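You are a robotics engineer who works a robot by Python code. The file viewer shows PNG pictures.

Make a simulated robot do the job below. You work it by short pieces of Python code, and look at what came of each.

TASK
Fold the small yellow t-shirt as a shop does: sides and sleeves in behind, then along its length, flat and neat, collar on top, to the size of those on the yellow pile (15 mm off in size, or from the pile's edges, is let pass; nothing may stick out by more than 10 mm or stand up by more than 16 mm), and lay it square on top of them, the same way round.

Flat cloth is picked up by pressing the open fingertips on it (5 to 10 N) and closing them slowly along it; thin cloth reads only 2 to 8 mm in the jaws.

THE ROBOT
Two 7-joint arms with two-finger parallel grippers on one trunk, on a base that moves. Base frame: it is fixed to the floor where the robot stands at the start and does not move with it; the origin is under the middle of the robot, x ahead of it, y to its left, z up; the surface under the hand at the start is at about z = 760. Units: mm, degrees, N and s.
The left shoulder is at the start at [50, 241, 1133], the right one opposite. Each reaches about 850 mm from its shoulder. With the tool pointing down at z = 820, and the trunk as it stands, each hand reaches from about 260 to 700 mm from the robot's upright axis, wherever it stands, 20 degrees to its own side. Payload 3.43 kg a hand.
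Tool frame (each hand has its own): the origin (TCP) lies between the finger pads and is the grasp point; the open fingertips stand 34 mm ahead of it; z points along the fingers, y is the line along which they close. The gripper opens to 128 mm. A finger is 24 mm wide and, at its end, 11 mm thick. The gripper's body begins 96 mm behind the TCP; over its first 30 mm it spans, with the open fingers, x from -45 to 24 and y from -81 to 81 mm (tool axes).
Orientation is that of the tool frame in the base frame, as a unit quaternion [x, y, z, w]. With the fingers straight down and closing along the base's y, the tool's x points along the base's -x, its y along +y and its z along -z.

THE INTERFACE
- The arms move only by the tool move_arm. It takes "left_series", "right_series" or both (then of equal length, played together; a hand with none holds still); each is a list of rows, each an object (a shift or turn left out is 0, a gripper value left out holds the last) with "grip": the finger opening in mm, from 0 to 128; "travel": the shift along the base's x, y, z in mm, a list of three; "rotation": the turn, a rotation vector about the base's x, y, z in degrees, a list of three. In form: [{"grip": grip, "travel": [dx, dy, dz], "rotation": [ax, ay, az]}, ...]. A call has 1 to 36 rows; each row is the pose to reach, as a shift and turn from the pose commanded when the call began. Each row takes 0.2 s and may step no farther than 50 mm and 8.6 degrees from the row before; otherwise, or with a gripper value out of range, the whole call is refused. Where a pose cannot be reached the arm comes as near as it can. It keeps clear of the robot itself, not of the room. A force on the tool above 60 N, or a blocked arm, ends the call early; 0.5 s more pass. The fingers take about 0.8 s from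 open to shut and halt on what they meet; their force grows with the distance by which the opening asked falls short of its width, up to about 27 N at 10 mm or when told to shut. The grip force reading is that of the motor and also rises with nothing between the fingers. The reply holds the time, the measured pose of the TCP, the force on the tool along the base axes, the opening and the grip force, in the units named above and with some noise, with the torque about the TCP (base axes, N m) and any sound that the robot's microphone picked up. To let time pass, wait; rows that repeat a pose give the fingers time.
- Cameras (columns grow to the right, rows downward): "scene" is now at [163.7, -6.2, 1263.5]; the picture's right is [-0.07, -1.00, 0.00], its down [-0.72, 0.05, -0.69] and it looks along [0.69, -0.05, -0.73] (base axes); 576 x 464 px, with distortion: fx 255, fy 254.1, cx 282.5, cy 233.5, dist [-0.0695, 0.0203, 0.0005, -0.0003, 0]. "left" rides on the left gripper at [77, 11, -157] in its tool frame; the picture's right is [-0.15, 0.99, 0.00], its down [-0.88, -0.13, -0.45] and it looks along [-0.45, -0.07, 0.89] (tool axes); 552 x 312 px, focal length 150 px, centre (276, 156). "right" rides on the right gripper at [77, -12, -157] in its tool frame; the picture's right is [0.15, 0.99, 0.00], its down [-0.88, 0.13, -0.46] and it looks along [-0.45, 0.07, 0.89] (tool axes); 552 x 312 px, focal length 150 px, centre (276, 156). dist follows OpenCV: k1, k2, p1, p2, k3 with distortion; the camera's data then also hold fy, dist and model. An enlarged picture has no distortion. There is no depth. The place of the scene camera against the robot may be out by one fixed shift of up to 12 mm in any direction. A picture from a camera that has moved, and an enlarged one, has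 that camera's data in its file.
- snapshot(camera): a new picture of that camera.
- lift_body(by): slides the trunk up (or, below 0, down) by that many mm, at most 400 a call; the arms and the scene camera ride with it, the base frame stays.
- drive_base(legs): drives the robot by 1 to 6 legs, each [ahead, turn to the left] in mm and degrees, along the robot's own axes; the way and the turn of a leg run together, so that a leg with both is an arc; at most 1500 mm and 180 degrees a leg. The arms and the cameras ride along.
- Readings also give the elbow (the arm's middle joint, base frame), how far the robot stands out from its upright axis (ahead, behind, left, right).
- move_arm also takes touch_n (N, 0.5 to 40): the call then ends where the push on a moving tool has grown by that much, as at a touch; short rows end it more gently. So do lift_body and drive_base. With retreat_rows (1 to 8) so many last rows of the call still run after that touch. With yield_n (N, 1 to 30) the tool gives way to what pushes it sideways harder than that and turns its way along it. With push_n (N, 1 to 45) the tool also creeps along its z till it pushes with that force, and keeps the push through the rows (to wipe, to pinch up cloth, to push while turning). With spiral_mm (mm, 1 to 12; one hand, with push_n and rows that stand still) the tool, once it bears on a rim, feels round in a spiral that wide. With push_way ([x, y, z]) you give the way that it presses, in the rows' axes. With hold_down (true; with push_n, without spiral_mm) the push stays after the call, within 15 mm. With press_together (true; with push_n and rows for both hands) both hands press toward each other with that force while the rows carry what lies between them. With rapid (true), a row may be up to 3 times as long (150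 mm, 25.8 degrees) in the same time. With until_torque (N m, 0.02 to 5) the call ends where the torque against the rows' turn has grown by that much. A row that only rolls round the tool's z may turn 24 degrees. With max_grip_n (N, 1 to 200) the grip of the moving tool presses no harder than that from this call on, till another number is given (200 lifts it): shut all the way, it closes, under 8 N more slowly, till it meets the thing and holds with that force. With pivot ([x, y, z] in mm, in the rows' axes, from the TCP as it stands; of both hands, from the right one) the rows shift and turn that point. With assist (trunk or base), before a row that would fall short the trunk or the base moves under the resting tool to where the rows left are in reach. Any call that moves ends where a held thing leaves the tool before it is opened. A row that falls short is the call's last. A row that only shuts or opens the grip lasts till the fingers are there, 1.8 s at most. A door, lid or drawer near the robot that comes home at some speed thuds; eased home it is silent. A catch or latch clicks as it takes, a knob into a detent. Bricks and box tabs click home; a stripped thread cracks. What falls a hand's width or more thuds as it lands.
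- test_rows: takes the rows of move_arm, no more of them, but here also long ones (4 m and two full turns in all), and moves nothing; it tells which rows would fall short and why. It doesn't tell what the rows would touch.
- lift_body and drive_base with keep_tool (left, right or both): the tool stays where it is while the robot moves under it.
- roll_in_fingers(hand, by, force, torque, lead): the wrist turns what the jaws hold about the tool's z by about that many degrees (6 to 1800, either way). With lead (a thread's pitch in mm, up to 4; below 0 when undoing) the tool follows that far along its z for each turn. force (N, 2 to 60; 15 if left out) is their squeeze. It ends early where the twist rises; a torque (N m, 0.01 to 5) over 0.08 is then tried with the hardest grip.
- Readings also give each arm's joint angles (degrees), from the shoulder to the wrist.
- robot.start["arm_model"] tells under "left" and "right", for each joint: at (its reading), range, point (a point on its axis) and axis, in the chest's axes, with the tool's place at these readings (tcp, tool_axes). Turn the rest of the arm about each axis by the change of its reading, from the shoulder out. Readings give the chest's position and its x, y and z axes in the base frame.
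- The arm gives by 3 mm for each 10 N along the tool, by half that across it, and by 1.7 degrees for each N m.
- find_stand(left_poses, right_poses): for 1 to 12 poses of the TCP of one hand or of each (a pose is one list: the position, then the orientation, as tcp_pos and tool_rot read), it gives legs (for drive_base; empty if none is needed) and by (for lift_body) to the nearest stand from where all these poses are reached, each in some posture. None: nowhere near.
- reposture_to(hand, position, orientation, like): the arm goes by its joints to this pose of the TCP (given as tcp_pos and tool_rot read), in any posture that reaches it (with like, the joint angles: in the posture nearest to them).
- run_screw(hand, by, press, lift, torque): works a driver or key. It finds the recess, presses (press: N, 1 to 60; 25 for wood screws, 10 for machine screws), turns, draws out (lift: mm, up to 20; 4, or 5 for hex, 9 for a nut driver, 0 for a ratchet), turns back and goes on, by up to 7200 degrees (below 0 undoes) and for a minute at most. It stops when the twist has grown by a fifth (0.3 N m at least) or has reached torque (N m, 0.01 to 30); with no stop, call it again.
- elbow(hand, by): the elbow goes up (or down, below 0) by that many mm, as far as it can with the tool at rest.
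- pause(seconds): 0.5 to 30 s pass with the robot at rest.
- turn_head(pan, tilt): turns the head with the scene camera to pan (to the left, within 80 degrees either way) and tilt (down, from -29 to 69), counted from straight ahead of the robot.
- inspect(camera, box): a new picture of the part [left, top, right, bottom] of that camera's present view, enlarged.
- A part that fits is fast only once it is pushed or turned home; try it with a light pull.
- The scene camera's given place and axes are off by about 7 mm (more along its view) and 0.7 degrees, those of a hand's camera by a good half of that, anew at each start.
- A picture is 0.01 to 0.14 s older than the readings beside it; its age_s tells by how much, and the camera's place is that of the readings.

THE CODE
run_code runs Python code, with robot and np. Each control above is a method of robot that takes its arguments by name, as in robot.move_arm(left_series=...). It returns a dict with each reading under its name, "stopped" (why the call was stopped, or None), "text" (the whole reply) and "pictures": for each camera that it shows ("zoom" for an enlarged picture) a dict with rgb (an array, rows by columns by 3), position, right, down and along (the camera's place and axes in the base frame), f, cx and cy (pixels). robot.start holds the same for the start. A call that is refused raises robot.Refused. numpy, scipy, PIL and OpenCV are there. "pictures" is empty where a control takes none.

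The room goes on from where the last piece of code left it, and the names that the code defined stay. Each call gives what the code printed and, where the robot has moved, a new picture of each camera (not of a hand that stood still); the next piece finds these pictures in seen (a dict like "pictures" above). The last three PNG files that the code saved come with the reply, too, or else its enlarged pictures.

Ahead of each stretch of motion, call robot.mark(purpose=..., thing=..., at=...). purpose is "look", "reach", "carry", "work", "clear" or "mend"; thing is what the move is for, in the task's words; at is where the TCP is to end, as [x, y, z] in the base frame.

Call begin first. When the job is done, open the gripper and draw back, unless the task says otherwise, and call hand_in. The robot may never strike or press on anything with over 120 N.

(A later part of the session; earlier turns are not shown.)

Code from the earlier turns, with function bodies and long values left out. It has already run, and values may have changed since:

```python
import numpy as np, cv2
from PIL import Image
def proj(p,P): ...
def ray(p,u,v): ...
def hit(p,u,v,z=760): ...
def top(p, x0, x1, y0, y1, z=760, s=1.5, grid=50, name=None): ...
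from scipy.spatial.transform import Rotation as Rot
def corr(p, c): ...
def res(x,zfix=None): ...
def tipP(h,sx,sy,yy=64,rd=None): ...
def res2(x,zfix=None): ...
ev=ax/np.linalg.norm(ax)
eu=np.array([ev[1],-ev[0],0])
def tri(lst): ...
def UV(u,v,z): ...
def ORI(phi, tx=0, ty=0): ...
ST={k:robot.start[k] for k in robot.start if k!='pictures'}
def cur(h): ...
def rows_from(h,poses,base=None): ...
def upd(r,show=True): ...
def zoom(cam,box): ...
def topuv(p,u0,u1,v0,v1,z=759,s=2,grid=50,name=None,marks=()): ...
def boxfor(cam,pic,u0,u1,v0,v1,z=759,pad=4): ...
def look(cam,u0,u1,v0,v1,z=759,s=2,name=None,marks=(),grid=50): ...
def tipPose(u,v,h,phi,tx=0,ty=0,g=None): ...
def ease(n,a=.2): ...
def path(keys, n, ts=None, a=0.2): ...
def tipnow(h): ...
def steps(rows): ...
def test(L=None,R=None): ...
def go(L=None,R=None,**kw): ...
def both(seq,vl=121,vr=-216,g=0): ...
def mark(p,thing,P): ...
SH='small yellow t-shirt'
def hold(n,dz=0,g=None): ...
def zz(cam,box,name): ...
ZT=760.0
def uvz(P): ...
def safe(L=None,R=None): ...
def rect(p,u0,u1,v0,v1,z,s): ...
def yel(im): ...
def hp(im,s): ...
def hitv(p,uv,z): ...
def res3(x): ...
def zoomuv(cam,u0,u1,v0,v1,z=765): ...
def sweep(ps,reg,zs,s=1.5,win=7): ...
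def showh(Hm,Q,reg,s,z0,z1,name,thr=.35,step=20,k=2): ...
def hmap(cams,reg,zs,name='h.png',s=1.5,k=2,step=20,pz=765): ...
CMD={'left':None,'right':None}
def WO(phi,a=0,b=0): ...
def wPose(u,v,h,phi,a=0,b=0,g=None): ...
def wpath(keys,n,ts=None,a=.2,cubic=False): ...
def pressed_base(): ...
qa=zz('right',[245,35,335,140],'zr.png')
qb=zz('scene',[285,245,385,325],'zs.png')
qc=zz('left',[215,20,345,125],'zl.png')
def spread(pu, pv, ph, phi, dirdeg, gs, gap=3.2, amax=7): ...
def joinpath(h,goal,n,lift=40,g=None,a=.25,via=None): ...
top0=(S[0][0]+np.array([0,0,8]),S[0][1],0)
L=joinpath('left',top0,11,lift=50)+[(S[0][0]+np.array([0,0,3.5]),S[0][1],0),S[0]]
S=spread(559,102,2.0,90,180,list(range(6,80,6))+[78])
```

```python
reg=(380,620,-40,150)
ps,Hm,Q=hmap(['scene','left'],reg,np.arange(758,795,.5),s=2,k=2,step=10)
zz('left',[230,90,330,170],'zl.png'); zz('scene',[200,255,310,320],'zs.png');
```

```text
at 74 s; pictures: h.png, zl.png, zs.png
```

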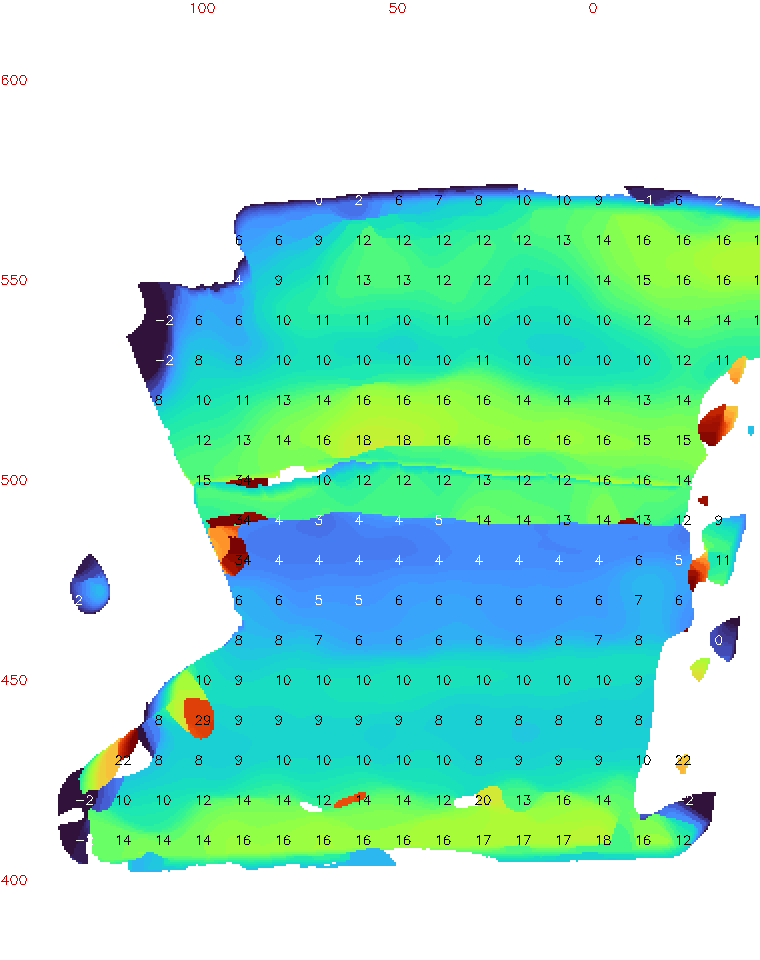

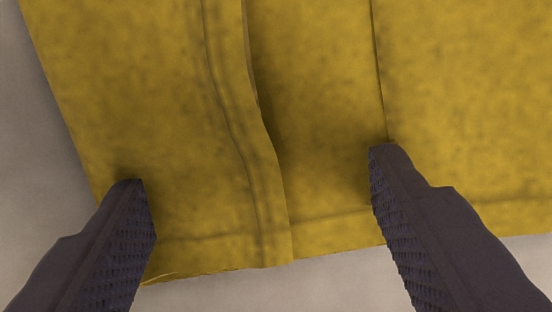

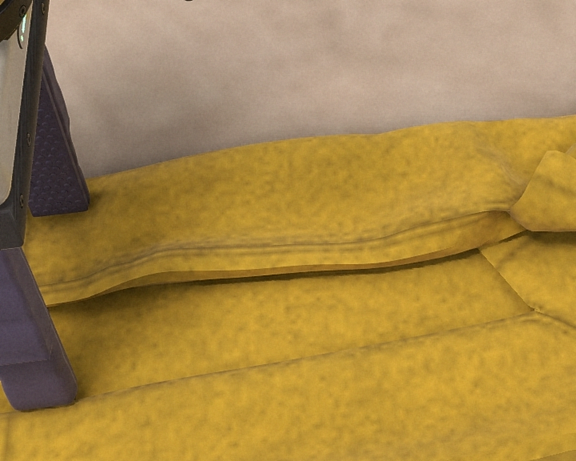

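```python
l0=tipnow('left'); r0=tipnow('right')
CMD['right']=None
L=wpath([(509,103,2.5,90,-2,0,78),(508,102,35,88,0,0,80),(470,20,85,55,8,0,90),(445,-110,70,14,14,0,100),(452,-160,30,5,15,0,100),(453,-163,14,5,15,0,100)],20,[0,.8,2.4,4.2,5.3,6],a=.15)
R=wpath([(*r0,-92,5,0,40),(555,-180,120,-70,0,0,38),(559,-150,75,-54,0,0,36),(559,-148,52,-52,0,0,36)],20,[0,2,4,6],a=.15)
if safe(L,R):
    mark('mend',SH,R[-1][0]); r=go(L,R)
    qa=zz('right',[190,60,370,200],'zr.png'); qc=zz('left',[170,60,400,200],'zl.png')
```

```text
[(np.float64(28.9), np.float64(9.3)), (np.float64(16.7), np.float64(4.2))] ok
Traceback (most recent call last):
  File "code41", line 6, in <module>
    mark('mend',SH,R[-1][0]); r=go(L,R)
                                ~~^^^^^
  File "code14", line 31, in go
    r=upd(robot.move_arm(**kw))
          ~~~~~~~~~~~~~~^^^^^^
Refused: row 7 steps farther than a row can; nothing moved
at 74 s; pictures: scene
```

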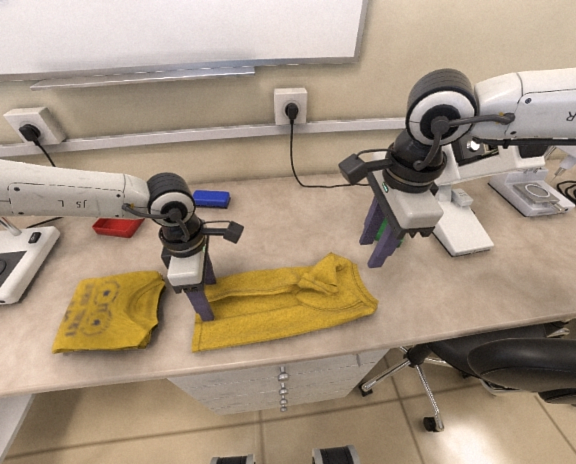

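```python
def safe(L=None,R=None):
    kw={}
    if L: kw['left_series']=rows_from('left',L,CMD['left'])
    if R: kw['right_series']=rows_from('right',R,CMD['right'])
    t=robot.test_rows(**kw)['text']; st=[tuple(map(float,steps(v))) for v in kw.values()]
    ok='every row is in reach' in t
    print(st,t[:700] if not ok else 'ok')
    return ok and all(a<49 and b<8.55 for a,b in st)
L=wpath([(509,103,2.5,90,-2,0,78),(508,102,35,86,0,0,80),(470,20,85,55,8,0,90),(445,-110,70,16,14,0,100),(452,-160,30,5,15,0,100),(453,-163,6,5,15,0,100)],24,[0,.8,2.4,4.2,5.2,6],a=.15)
R=wpath([(*r0,-92,5,0,40),(555,-180,120,-70,0,0,38),(559,-150,75,-54,0,0,36),(559,-148,52,-52,0,0,36)],24,[0,2,4,6],a=.15)
if safe(L,R):
    mark('mend',SH,R[-1][0]); r=go(L,R)
    qa=zz('right',[190,60,370,200],'zr.png'); qc=zz('left',[170,60,400,200],'zl.png')
```

```text
[(23.8, 7.2), (14.1, 3.5)] ok
t 79.1 stopped: None
left uvz [ 443.2 -162.   800.5] F [-0.2 -0.5  5.4] open 98.4 ff 0.0 q [95.7, -16.1, -114.3, 83.3, -96.2, 69.2, -69.1]
right uvz [ 559.8 -148.3  846.3] F [-1.5  0.8  1.3] open 36.6 ff 0.0 q [97.3, 22.9, -109.7, 84.1, -81.3, 74.3, -73.1]
["left joints allow a turn about the tool's z of: [100.0, -260.0]", "right joints allow a turn about the tool's z of: [260.0, -100.0]"]
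tips [ 451.9 -161.5    7.6] [ 559.8 -148.4   52.3]
at 79 s; pictures: scene, right, left, zr.png, zl.png
```

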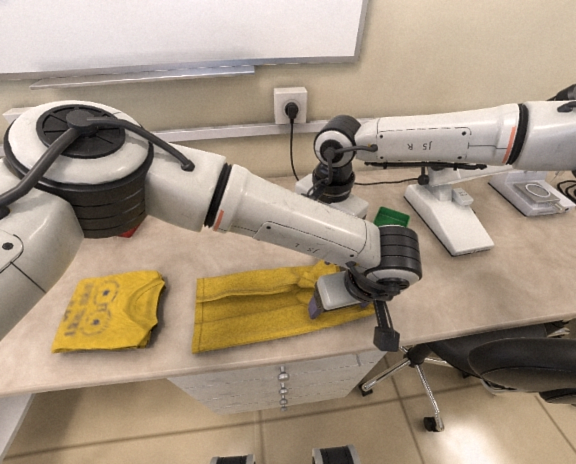

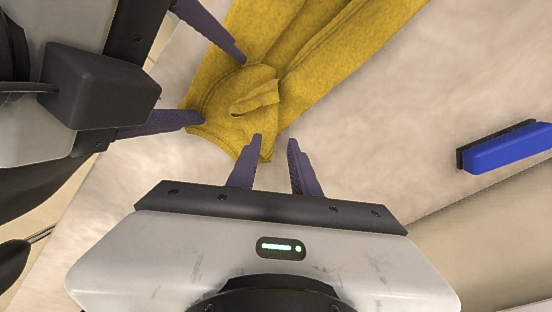

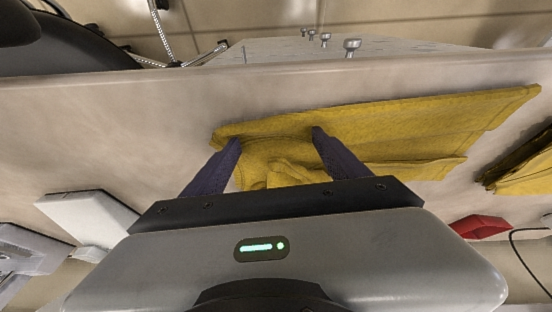

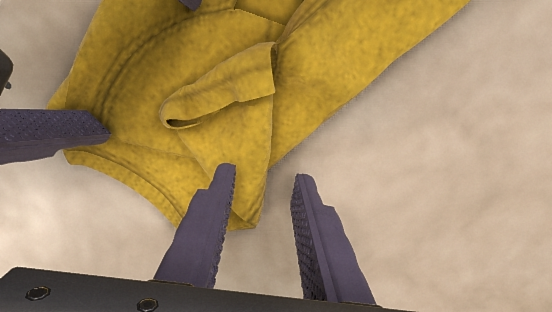

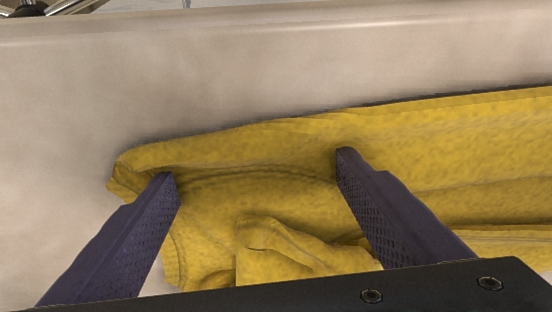

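```python
R=wpath([(559,-148,52,-52,0,0,36),(558,-149,17,-52,0,0,36)],5,a=.3)+[wPose(558+.05*i,-149,17,-52,0,0,g) for i,g in enumerate((28,20,12,0,0,0,0))]
if safe(None,R):
    mark('mend',SH,R[-1][0]); r=go(None,R)
    qa=zz('right',[190,60,370,200],'zr.png'); qc=zz('left',[200,90,360,200],'zl.png')
```

```text
[(9.9, 0.0)] ok
t 87.1 stopped: None
left uvz [ 443.2 -161.9  800.5] F [-0.  -0.6  5.4] open 98.0 ff 0.2 q [95.7, -16.1, -114.3, 83.3, -96.3, 69.2, -69.1]
right uvz [ 558.8 -148.9  811.3] F [-0.2  0.2 -0.2] open 3.7 ff 11.1 q [93.7, 22.2, -111.1, 82.8, -83.8, 71.2, -73.0]
["right joints allow a turn about the tool's z of: [250.0, -100.0]"]
tips [ 451.8 -161.4    7.6] [ 558.7 -149.    17.3]
at 87 s; pictures: scene, right, zr.png, zl.png
```

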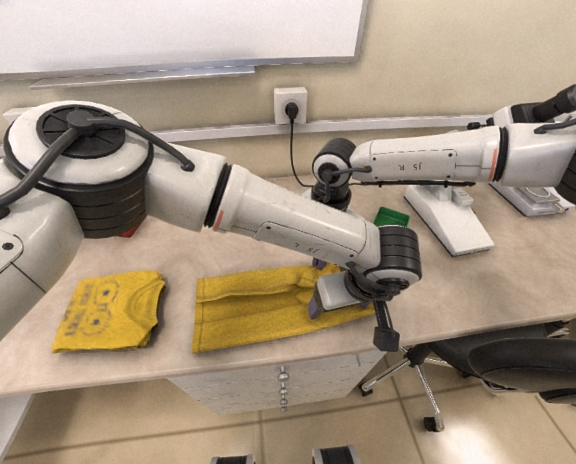

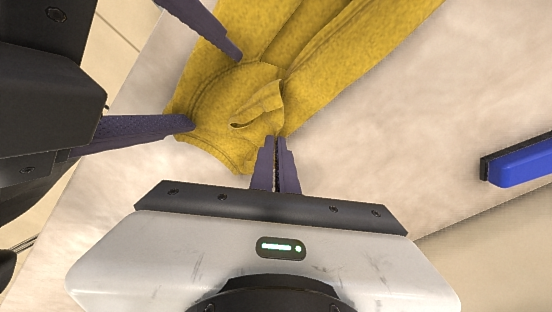

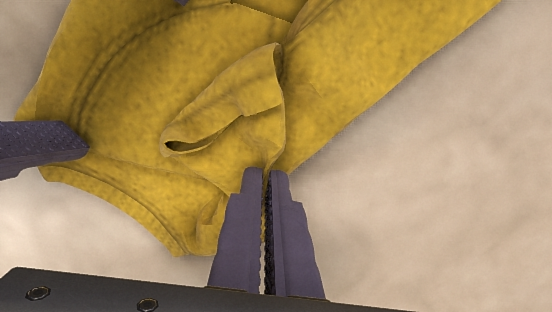

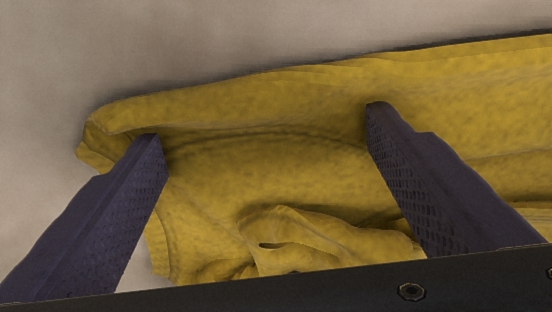

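```python
R=wpath([(558.3,-149,17,-52,0,0,0),(578,-153,26,-65,0,0,0),(603,-160,15,-78,0,0,0)],10,a=.25)
if safe(None,R):
    mark('mend',SH,R[-1][0]); r=go(None,R)
    qa=zz('right',[150,40,370,200],'zr.png'); qc=zz('left',[200,90,360,200],'zl.png')
```

```text
[(6.8, 3.8)] ok
t 89.7 stopped: None
left uvz [ 443.2 -161.9  800.5] F [-0.2 -0.8  5.3] open 98.0 ff 0.1 q [95.6, -16.1, -114.4, 83.2, -96.3, 69.2, -69.1]
right uvz [ 603.6 -160.   808.6] F [-2.4 -0.7  0.9] open 3.7 ff 11.1 q [92.3, 18.1, -111.5, 69.1, -80.1, 71.5, -56.9]
["right joints allow a turn about the tool's z of: [240.0, -110.0]"]
tips [ 451.8 -161.4    7.6] [ 603.6 -160.    14.6]
at 90 s; pictures: scene, right, zr.png, zl.png
```

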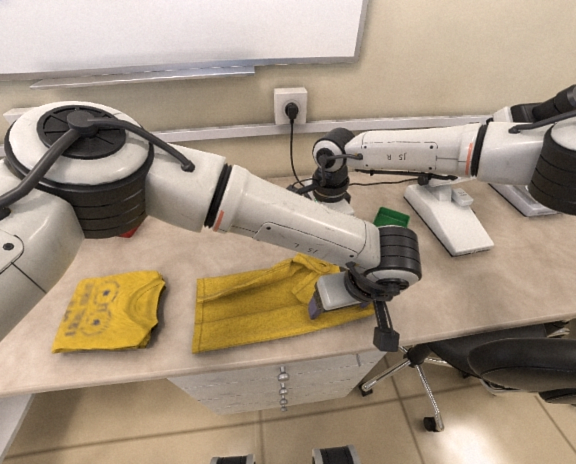

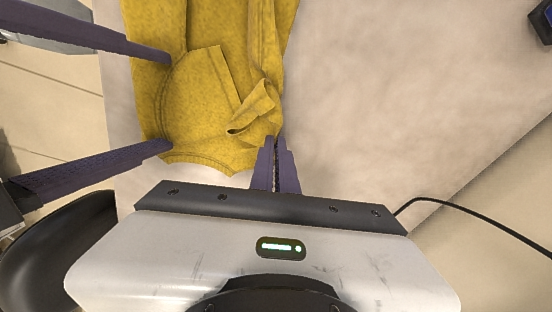

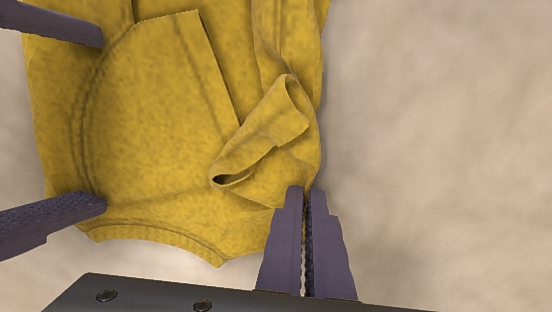

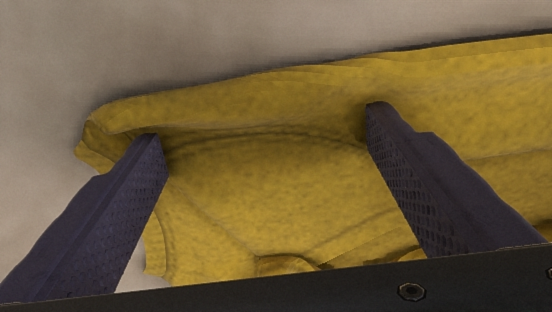

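```python
p=look('right',400,650,-280,-20,z=764,s=4,grid=25)
zz('scene',[240,235,340,315],'zs.png');
```

```text
at 91 s; pictures: right_top.png, zs.png
```

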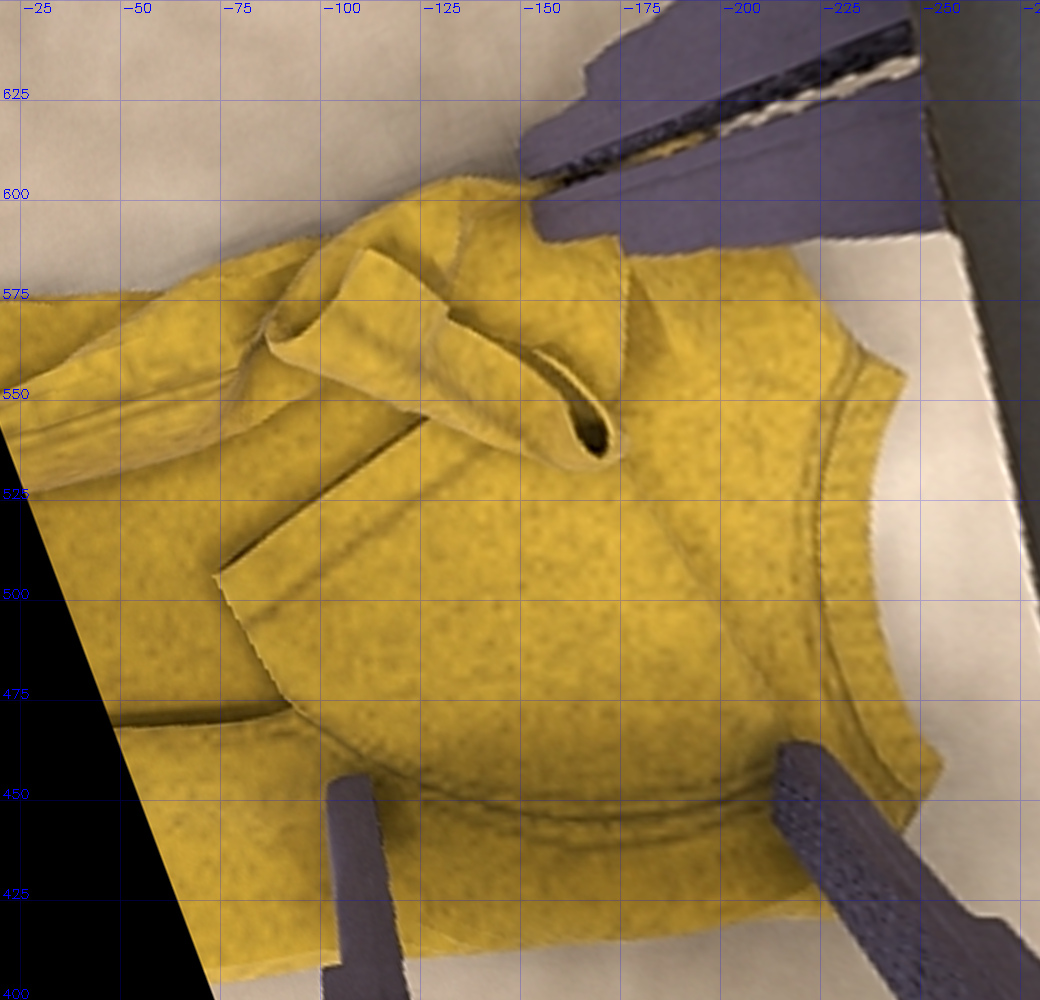

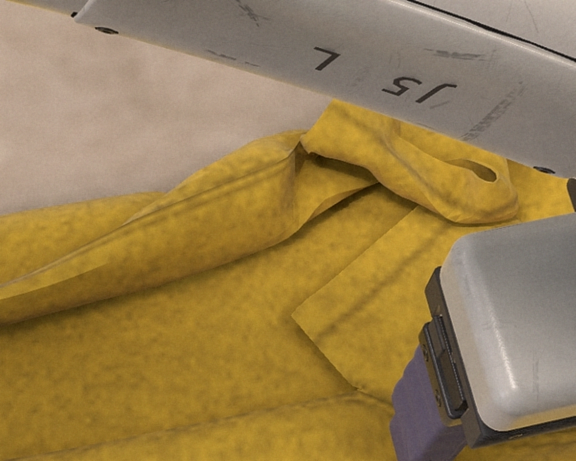

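```python
R=wpath([(603,-160,15,-78,0,0,0),(597,-161,23,-84,2,0,0),(583,-163,26,-94,4,0,0),(569,-165,17,-102,4,0,0)],10,a=.25)
if safe(None,R):
    mark('mend',SH,R[-1][0]); r=go(None,R)
    p=look('right',400,650,-280,-20,z=768,s=4,grid=25); Image.fromarray(p['rgb']).save('zr.png')
    qc=zz('left',[200,90,360,200],'zl.png')
```

```text
[(6.3, 4.1)] ok
t 93.6 stopped: None
left uvz [ 443.1 -161.9  800.5] F [ 0.1 -0.6  5.1] open 98.0 ff 0.0 q [95.6, -16.1, -114.4, 83.2, -96.3, 69.2, -69.1]
right uvz [ 566.8 -164.6  811. ] F [-1.3 -1.   1.3] open 3.7 ff 11.0 q [95.9, 24.9, -114.4, 86.4, -86.4, 66.3, -21.4]
["right joints allow a turn about the tool's z of: [190.0, -150.0]"]
tips [ 451.7 -161.4    7.6] [ 569.2 -164.6   17.1]
at 94 s; pictures: scene, right, right_top.png, zr.png, zl.png
```

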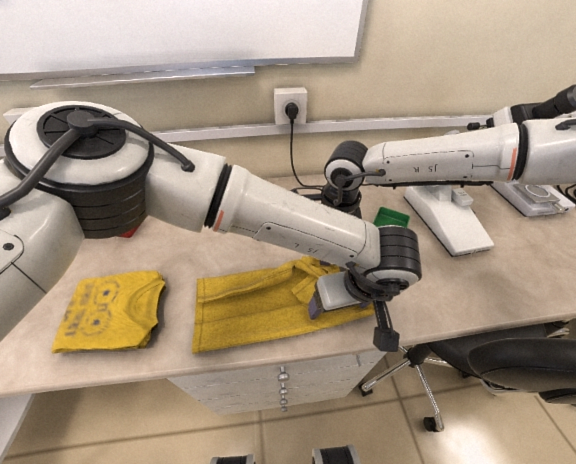

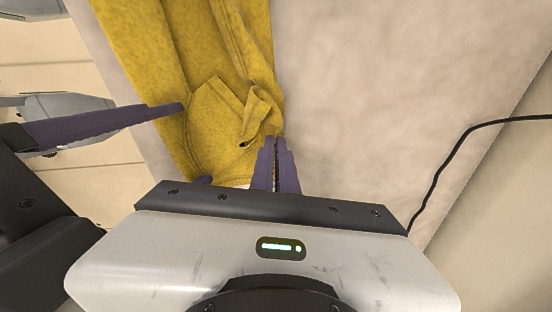

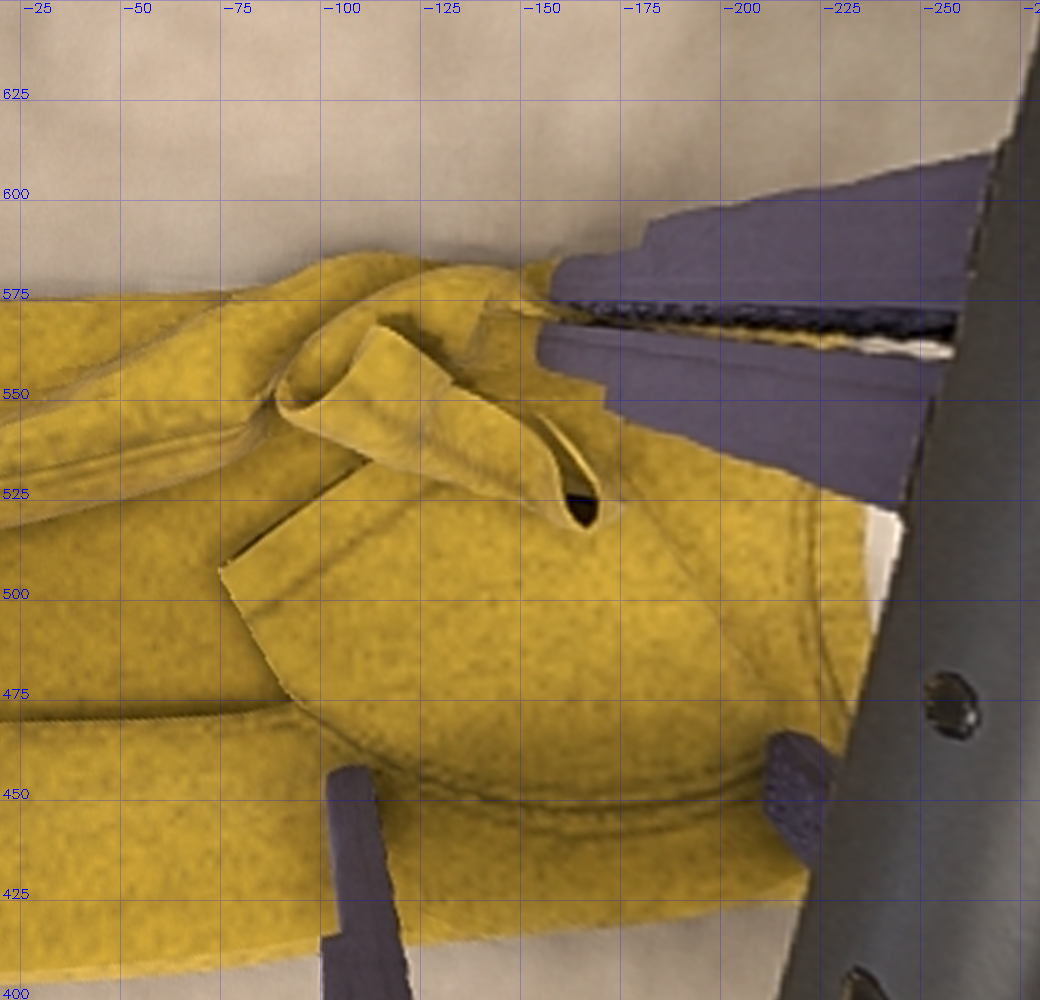

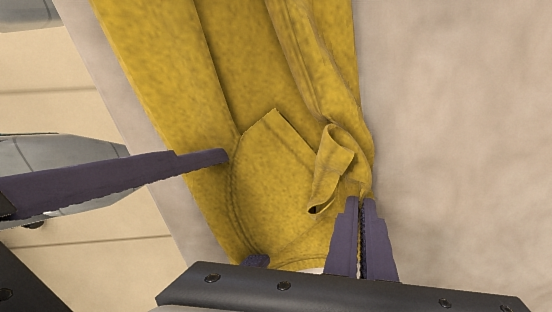

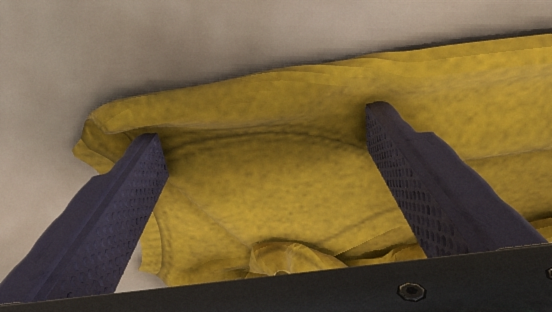

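```python
L=wpath([(453,-163,6,5,15,0,100),(452,-160,45,6,15,0,100),(440,-60,110,28,10,0,60),(470,70,120,62,3,0,30)],16,[0,1,2.3,4],a=.18)
S0_=spread(578,-168,2.2,-114,156,[0],gap=6.5,amax=9)[0]
R=[CMD['right']+(0,)]*6
P0,R0=CMD['right']; rv=(S0_[1]*R0.inv()).as_rotvec()
R+=[(P0+(S0_[0]-P0)*np.array([s,s,s**2]),Rot.from_rotvec(rv*s)*R0,0) for s in ease(10,.25)]
if safe(L,R):
    mark('mend',SH,R[-1][0]); r=go(L,R)
    S=spread(578,-168,2.2,-114,156,list(range(6,127,6))+[126],gap=6.5,amax=9)
    if safe(None,S):
        mark('mend',SH,S[-1][0]); r=go(None,S)
    p=look('right',400,650,-280,-20,z=768,s=4,grid=25); Image.fromarray(p['rgb']).save('zr.png')
    look('scene',370,650,-280,160,z=768,s=2.5)
```

```text
[(34.4, 6.8), (3.0, 2.3)] ok
t 97.4 stopped: None
left uvz [467.   71.  915.1] F [ 0.9 -0.8  1. ] open 29.2 ff 0.1 q [108.7, 31.5, -107.7, 113.6, -80.9, 76.5, -35.5]
right uvz [ 575.4 -166.   799.8] F [-3.5  0.5  7.3] open 3.3 ff 9.6 q [90.2, 20.0, -110.6, 67.6, -73.3, 74.9, -26.1]
["left joints allow a turn about the tool's z of: [130.0, -230.0]", "right joints allow a turn about the tool's z of: [210.0, -140.0]"]
tips [468.6  71.1 121.1] [ 570.7 -163.9    6.2]
[(3.6, 1.0)] ok
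t 102.7 stopped: None
left uvz [466.8  71.1 915. ] F [ 1.  -0.6  0.9] open 29.2 ff 0.1 q [108.8, 31.5, -107.7, 113.7, -80.9, 76.6, -35.5]
right uvz [ 514.7 -139.6  800.9] F [-2.3 -0.2  2.9] open 125.4 ff 0.0 q [95.8, 23.6, -115.5, 91.4, -82.0, 67.2, -5.1]
["right joints allow a turn about the tool's z of: [180.0, -160.0]"]
tips [468.4  71.1 121. ] [ 513.3 -139.1    6.9]
at 103 s; pictures: scene, right, left, right_top.png, zr.png, scene_top.png
```

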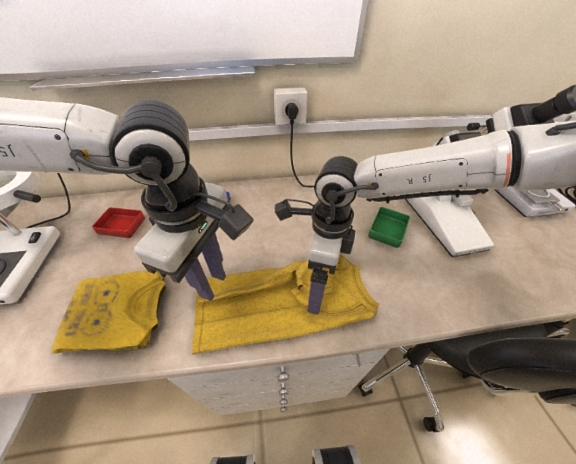

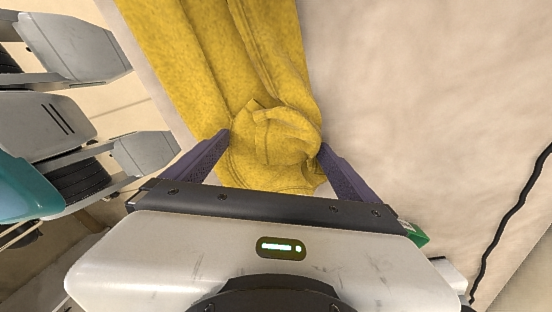

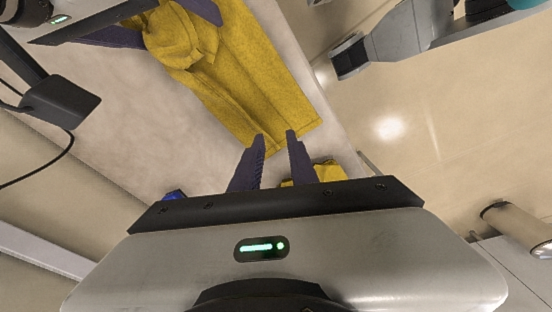

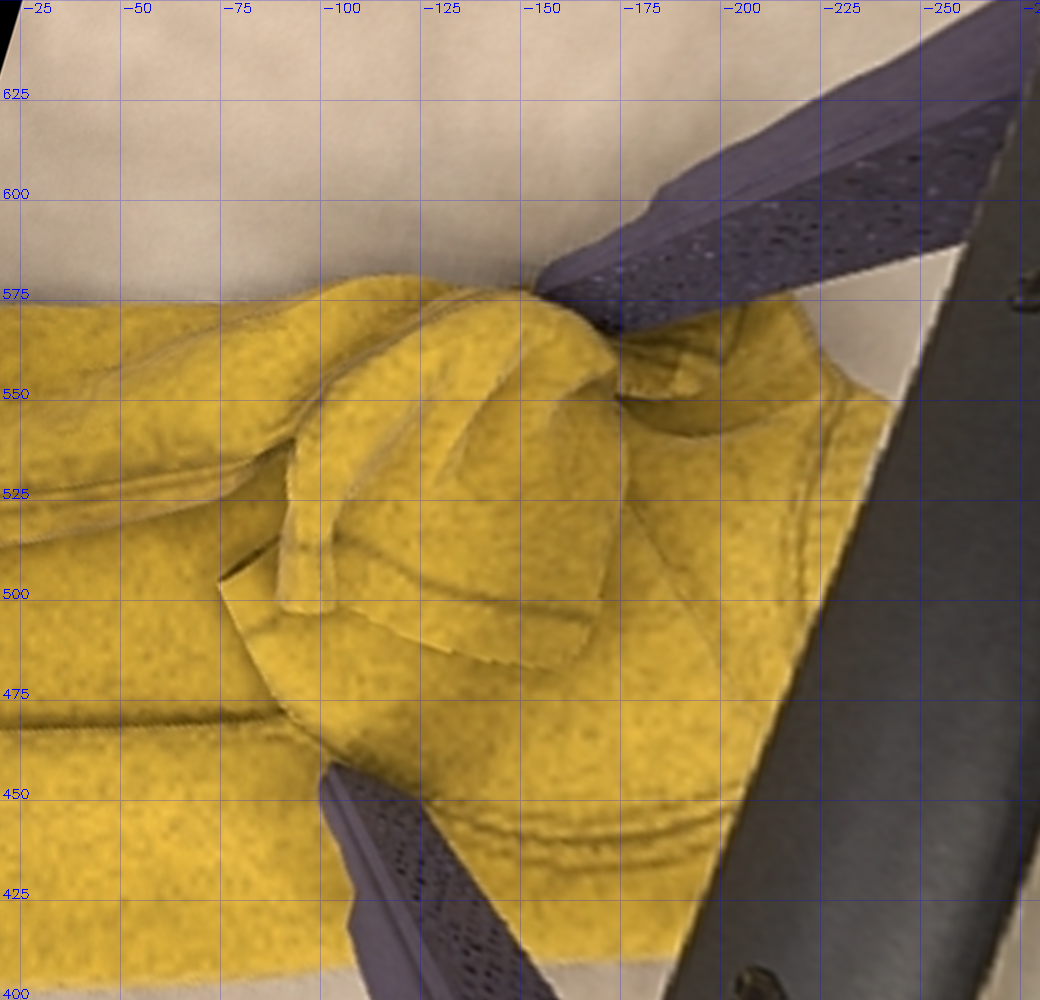

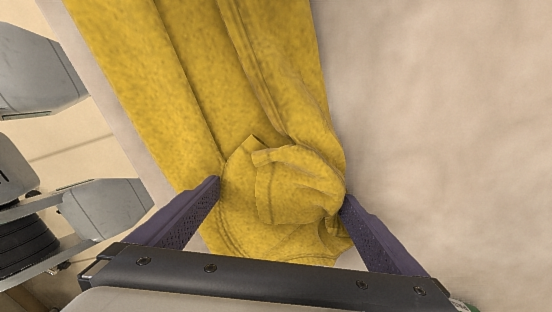

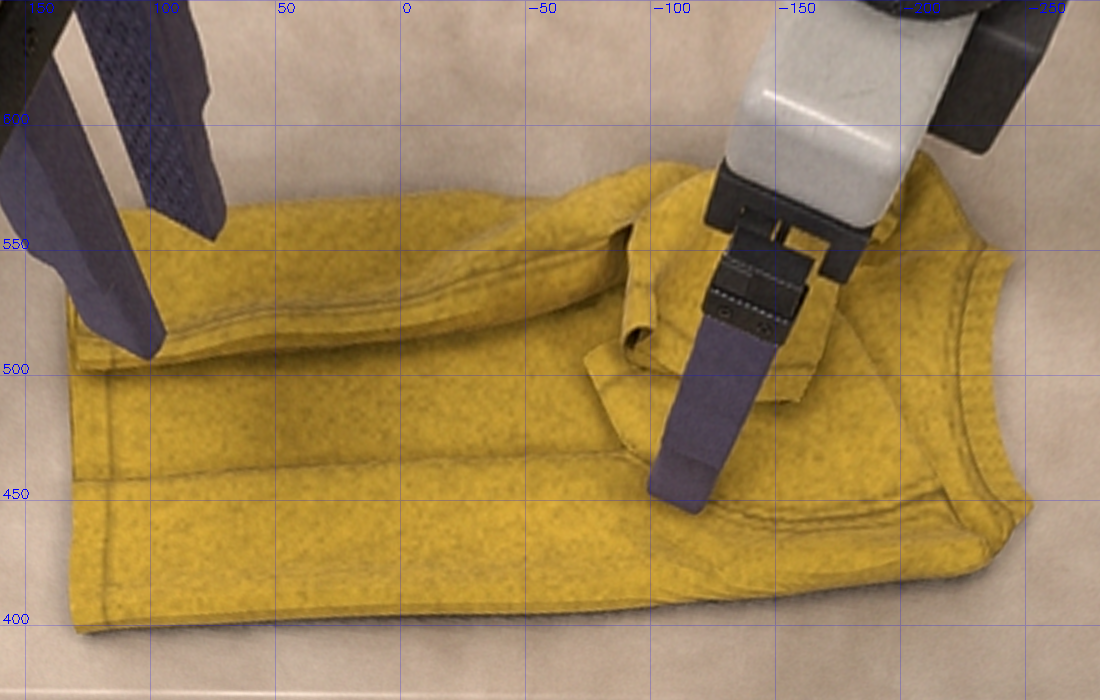

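```python
R=wpath([(513.5,-139,5.5,-114,-2.5,0,126),(513,-140,45,-112,-1,0,126),(505,-205,115,-92,0,0,70)],9,[0,1,2.3],a=.25)
if safe(None,R):
    mark('clear',SH,R[-1][0]); r=go(None,R)
    reg=(390,620,-270,-20)
    ps,Hm,Q=hmap(['scene','right'],reg,np.arange(758,810,1.0),s=2,step=10)
    qa=zz('right',[235,25,345,145],'zr.png'); qb=zz('scene',[280,245,385,329],'zs.png')
    for p,n in((qa,'zr.png'),(qb,'zs.png')):
        Image.fromarray(p['rgb']).resize((p['rgb'].shape[1]*2,p['rgb'].shape[0]*2),Image.LANCZOS).save(n)
```

```text
[(28.6, 6.3)] ok
t 105.0 stopped: None
left uvz [467.   71.  914.8] F [ 0.7 -0.5  0.5] open 29.2 ff 0.0 q [108.8, 31.5, -107.7, 113.7, -80.9, 76.6, -35.5]
right uvz [ 505.9 -205.1  909.1] F [-3.4  1.5 -1.2] open 69.9 ff 0.1 q [107.4, 37.6, -110.1, 102.1, -78.4, 78.4, -30.8]
["right joints allow a turn about the tool's z of: [210.0, -140.0]"]
tips [468.5  71.1 120.8] [ 505.9 -205.2  115.1]
at 105 s; pictures: scene, right, h.png, zr.png, zs.png
```

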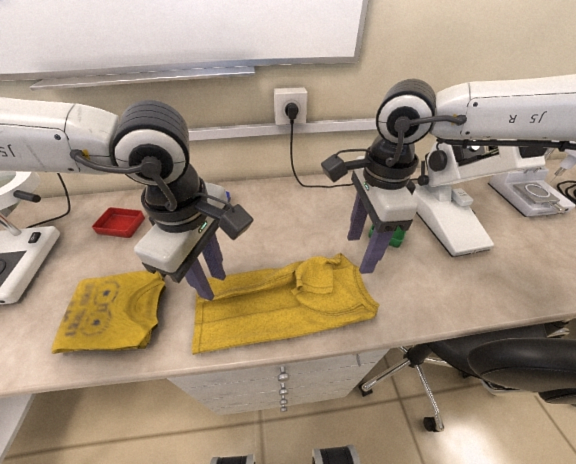

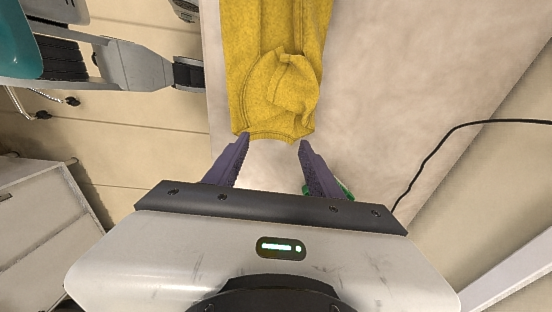

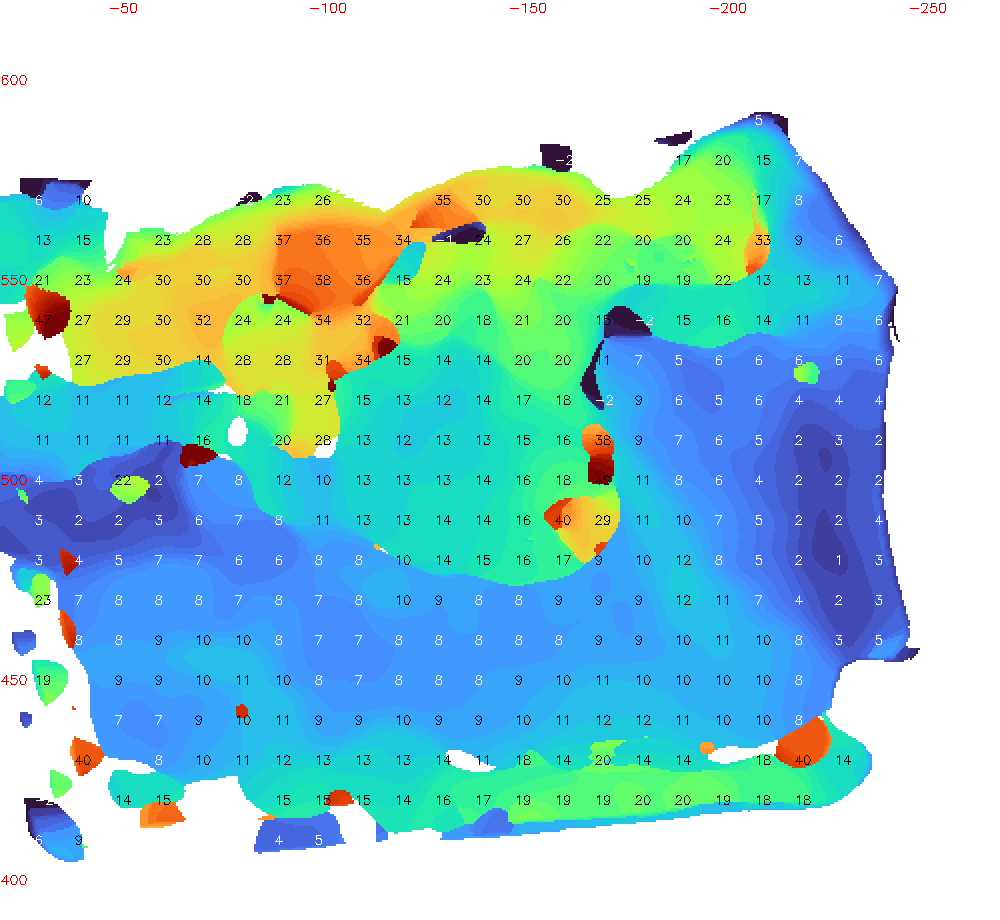

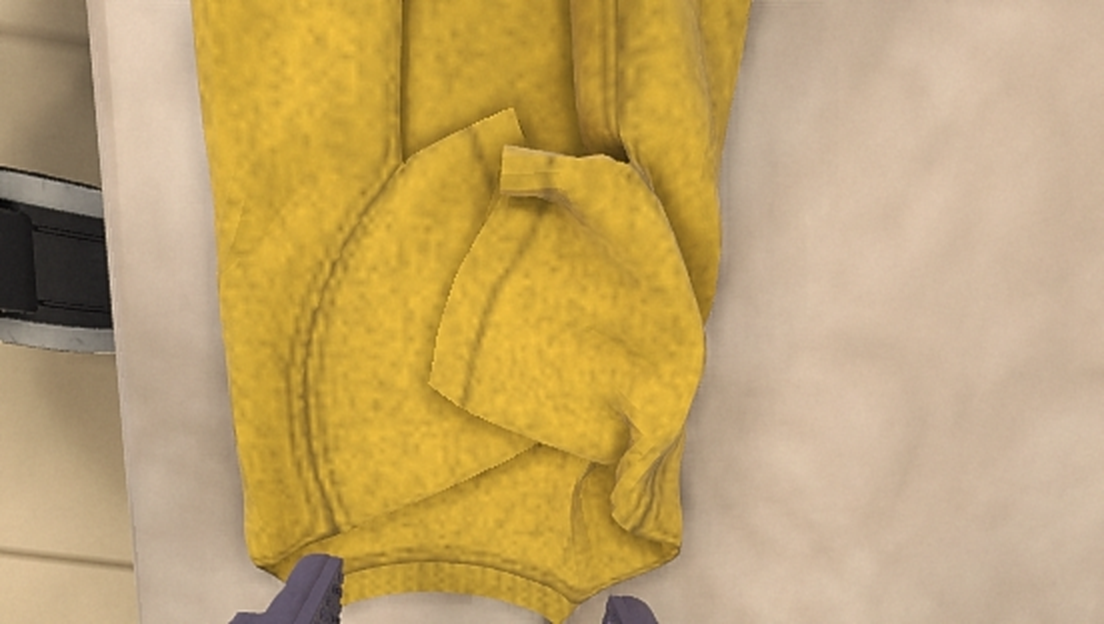

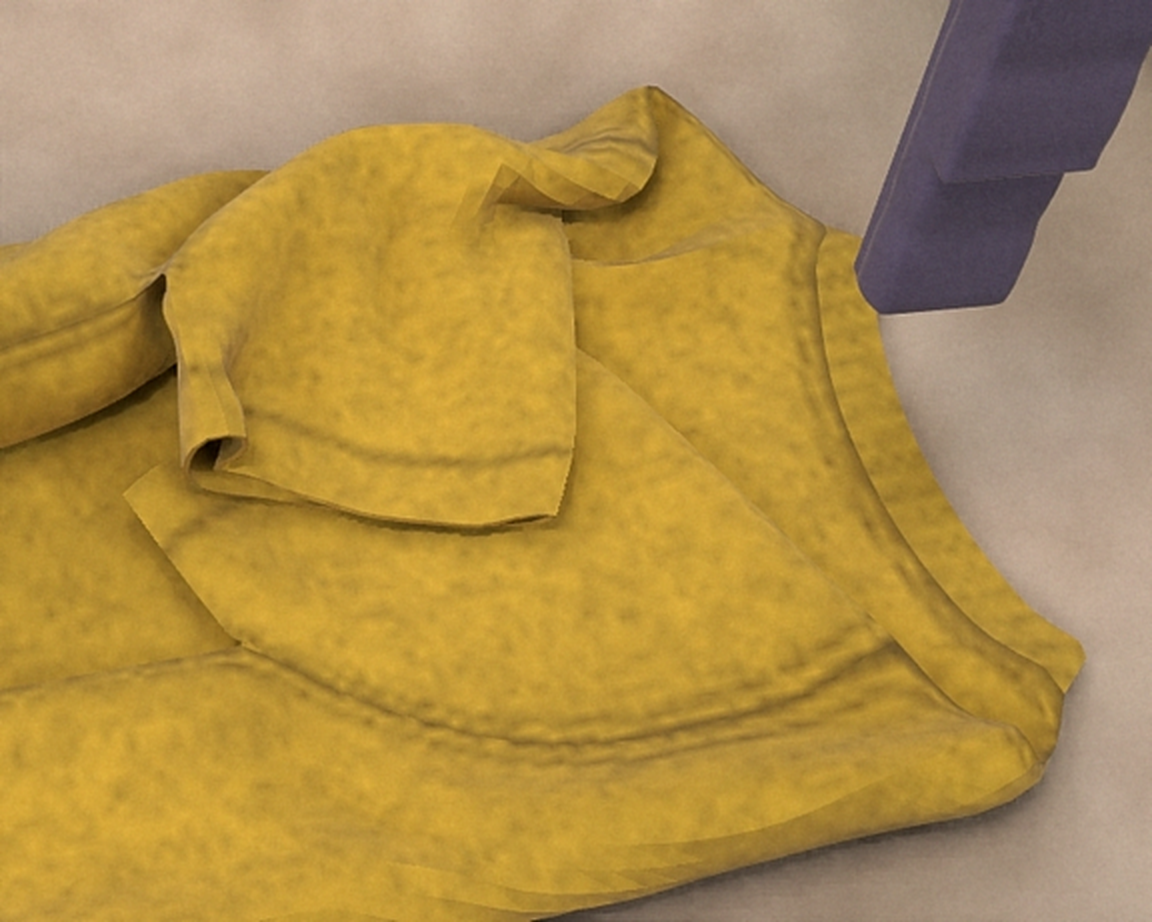

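```python
l0=tipnow('left'); r0=tipnow('right')
R=wpath([(505,-205,115,-92,0,0,70),(545,-175,100,-135,-4,0,110),(570,-141,45,-174,-8,0,126),(571,-138,5.0,-177,-8,0,126)],20,[0,1.5,3,4],a=.16)
L=wpath([(470,70,120,62,3,0,30),(465,-20,110,35,14,0,34),(485,-105,75,2,26,0,36),(512,-132,42,-12,28,0,36)],20,[0,1.5,3,4],a=.16)
L2=wpath([(512,-132,42,-12,28,0,36),(519,-135,26,-12,28,0,36),(517,-134,12.6,-12,28,0,36),(485,-123,12.6,-12,26,0,36),(452,-111,12.2,-12,24,0,36),(442,-108,22,-12,22,0,36)],20,[0,1,2,4.3,6.6,7.6],a=.12)
kw=dict(left_series=rows_from('left',L[1::2]+L2[1::2],CMD['left']),right_series=rows_from('right',R[1::2]+[R[-1]]*10,CMD['right']))
print(robot.test_rows(**kw)['text'])
if safe(L,R):
    mark('mend',SH,R[-1][0]); r=go(L,R)
    qa=zz('right',[150,60,400,200],'zr.png'); qc=zz('left',[170,60,400,200],'zl.png')
```

```text
every row is in reach
[(16.2, 6.1), (12.8, 7.8)] ok
t 109.7 stopped: None
left uvz [ 495.  -131.3  832.4] F [0.4 1.1 2.9] open 35.5 ff 0.1 q [102.2, -12.2, -117.8, 91.2, -106.4, 69.0, -78.6]
right uvz [ 576.4 -138.4  799.6] F [-1.4 -0.   3.7] open 125.1 ff 0.7 q [94.0, 12.4, -118.3, 65.1, -68.1, 72.8, 39.4]
["left joints allow a turn about the tool's z of: [90.0, -280.0]", "right joints allow a turn about the tool's z of: [140.0, -210.0]"]
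tips [ 511.  -131.1   42.4] [ 571.8 -138.3    5.9]
at 110 s; pictures: scene, right, left, zr.png, zl.png
```

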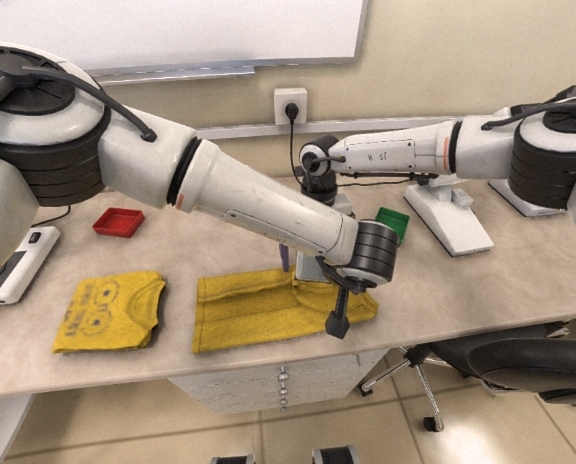

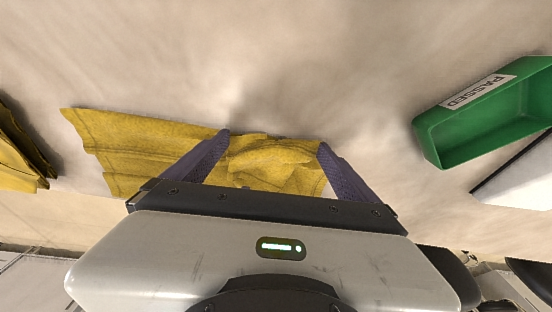

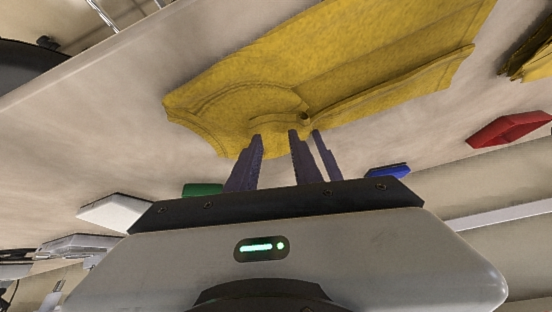

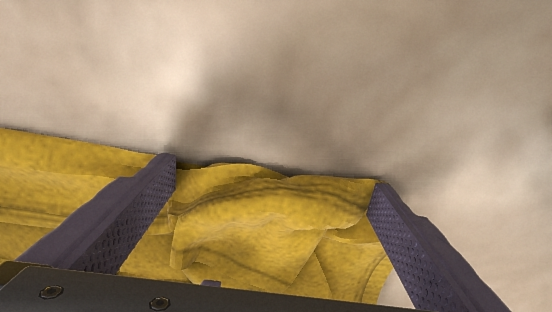

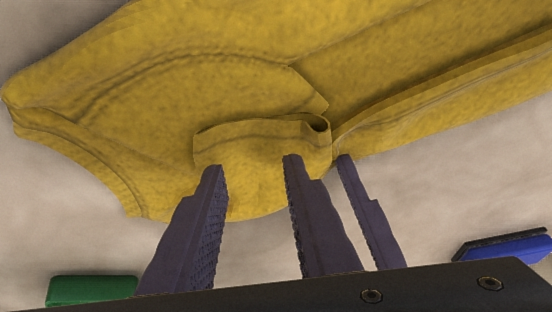

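```python
R=[wPose(571,-138,3.5,-177,-7,0,126)]*20
if safe(L2,R):
    mark('mend',SH,L2[-1][0]); r=go(L2,R)
    qa=zz('right',[150,60,400,200],'zr.png'); qc=zz('left',[170,80,400,200],'zl.png')
```

```text
[(7.7, 0.8), (1.5, 1.0)] ok
t 113.9 stopped: None
left uvz [ 427.7 -107.2  814.8] F [0.6 0.3 0.3] open 35.5 ff 0.0 q [98.4, -8.7, -114.8, 102.4, -108.0, 73.1, -72.0]
right uvz [ 576.1 -137.8  798.8] F [-2.3 -0.8  5.5] open 125.1 ff 0.3 q [94.1, 12.4, -118.6, 65.7, -68.7, 72.2, 40.2]
["left joints allow a turn about the tool's z of: [100.0, -280.0]", "right joints allow a turn about the tool's z of: [140.0, -210.0]"]
tips [ 440.5 -106.9   23.3] [ 571.9 -138.     5.1]
at 114 s; pictures: scene, left, zr.png, zl.png
```

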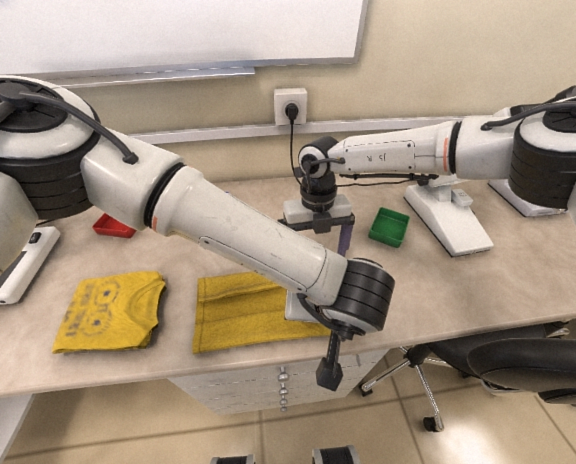

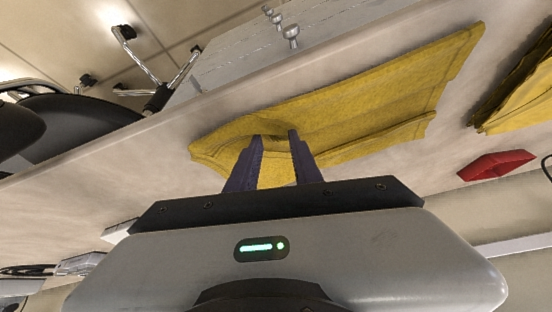

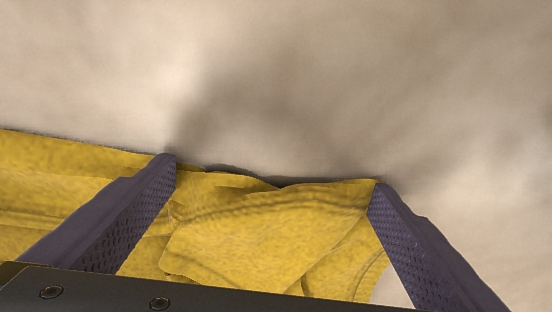

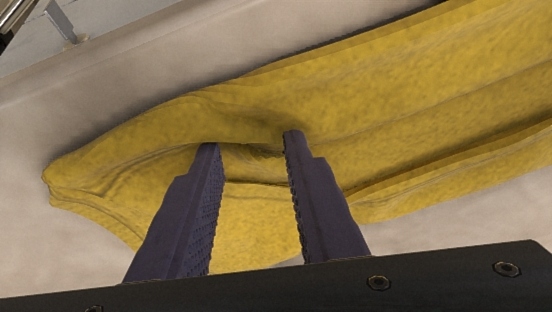

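```python
L=wpath([(442,-108,22,-12,22,0,36),(447,-105,60,-8,20,0,36),(455,-20,115,25,10,0,36),(480,110,125,62,2,0,36)],16,[0,1,2.4,4.2],a=.18)
R=wpath([(571,-138,3.5,-177,-7,0,126),(570,-139,45,-172,-6,0,126),(540,-185,105,-135,-3,0,90),(505,-215,120,-100,0,0,60)],16,[0,1,2.6,4.2],a=.18)
if safe(L,R):
    mark('clear',SH,L[-1][0]); r=go(L,R)
    reg=(380,620,-270,150)
    ps,Hm,Q=hmap(['scene','right','left'],reg,np.arange(758,800,1.0),s=1.3,step=15)
    topuv(ps[0],*reg,z=770,s=2.6,name='scene_top.png')
    qa=zz('right',[225,15,345,150],'zr.png'); Image.fromarray(qa['rgb']).resize((1104,624),Image.LANCZOS).save('zr.png')
```

```text
[(28.3, 9.6), (19.2, 8.9)] ok
at 114 s; pictures: scene
```

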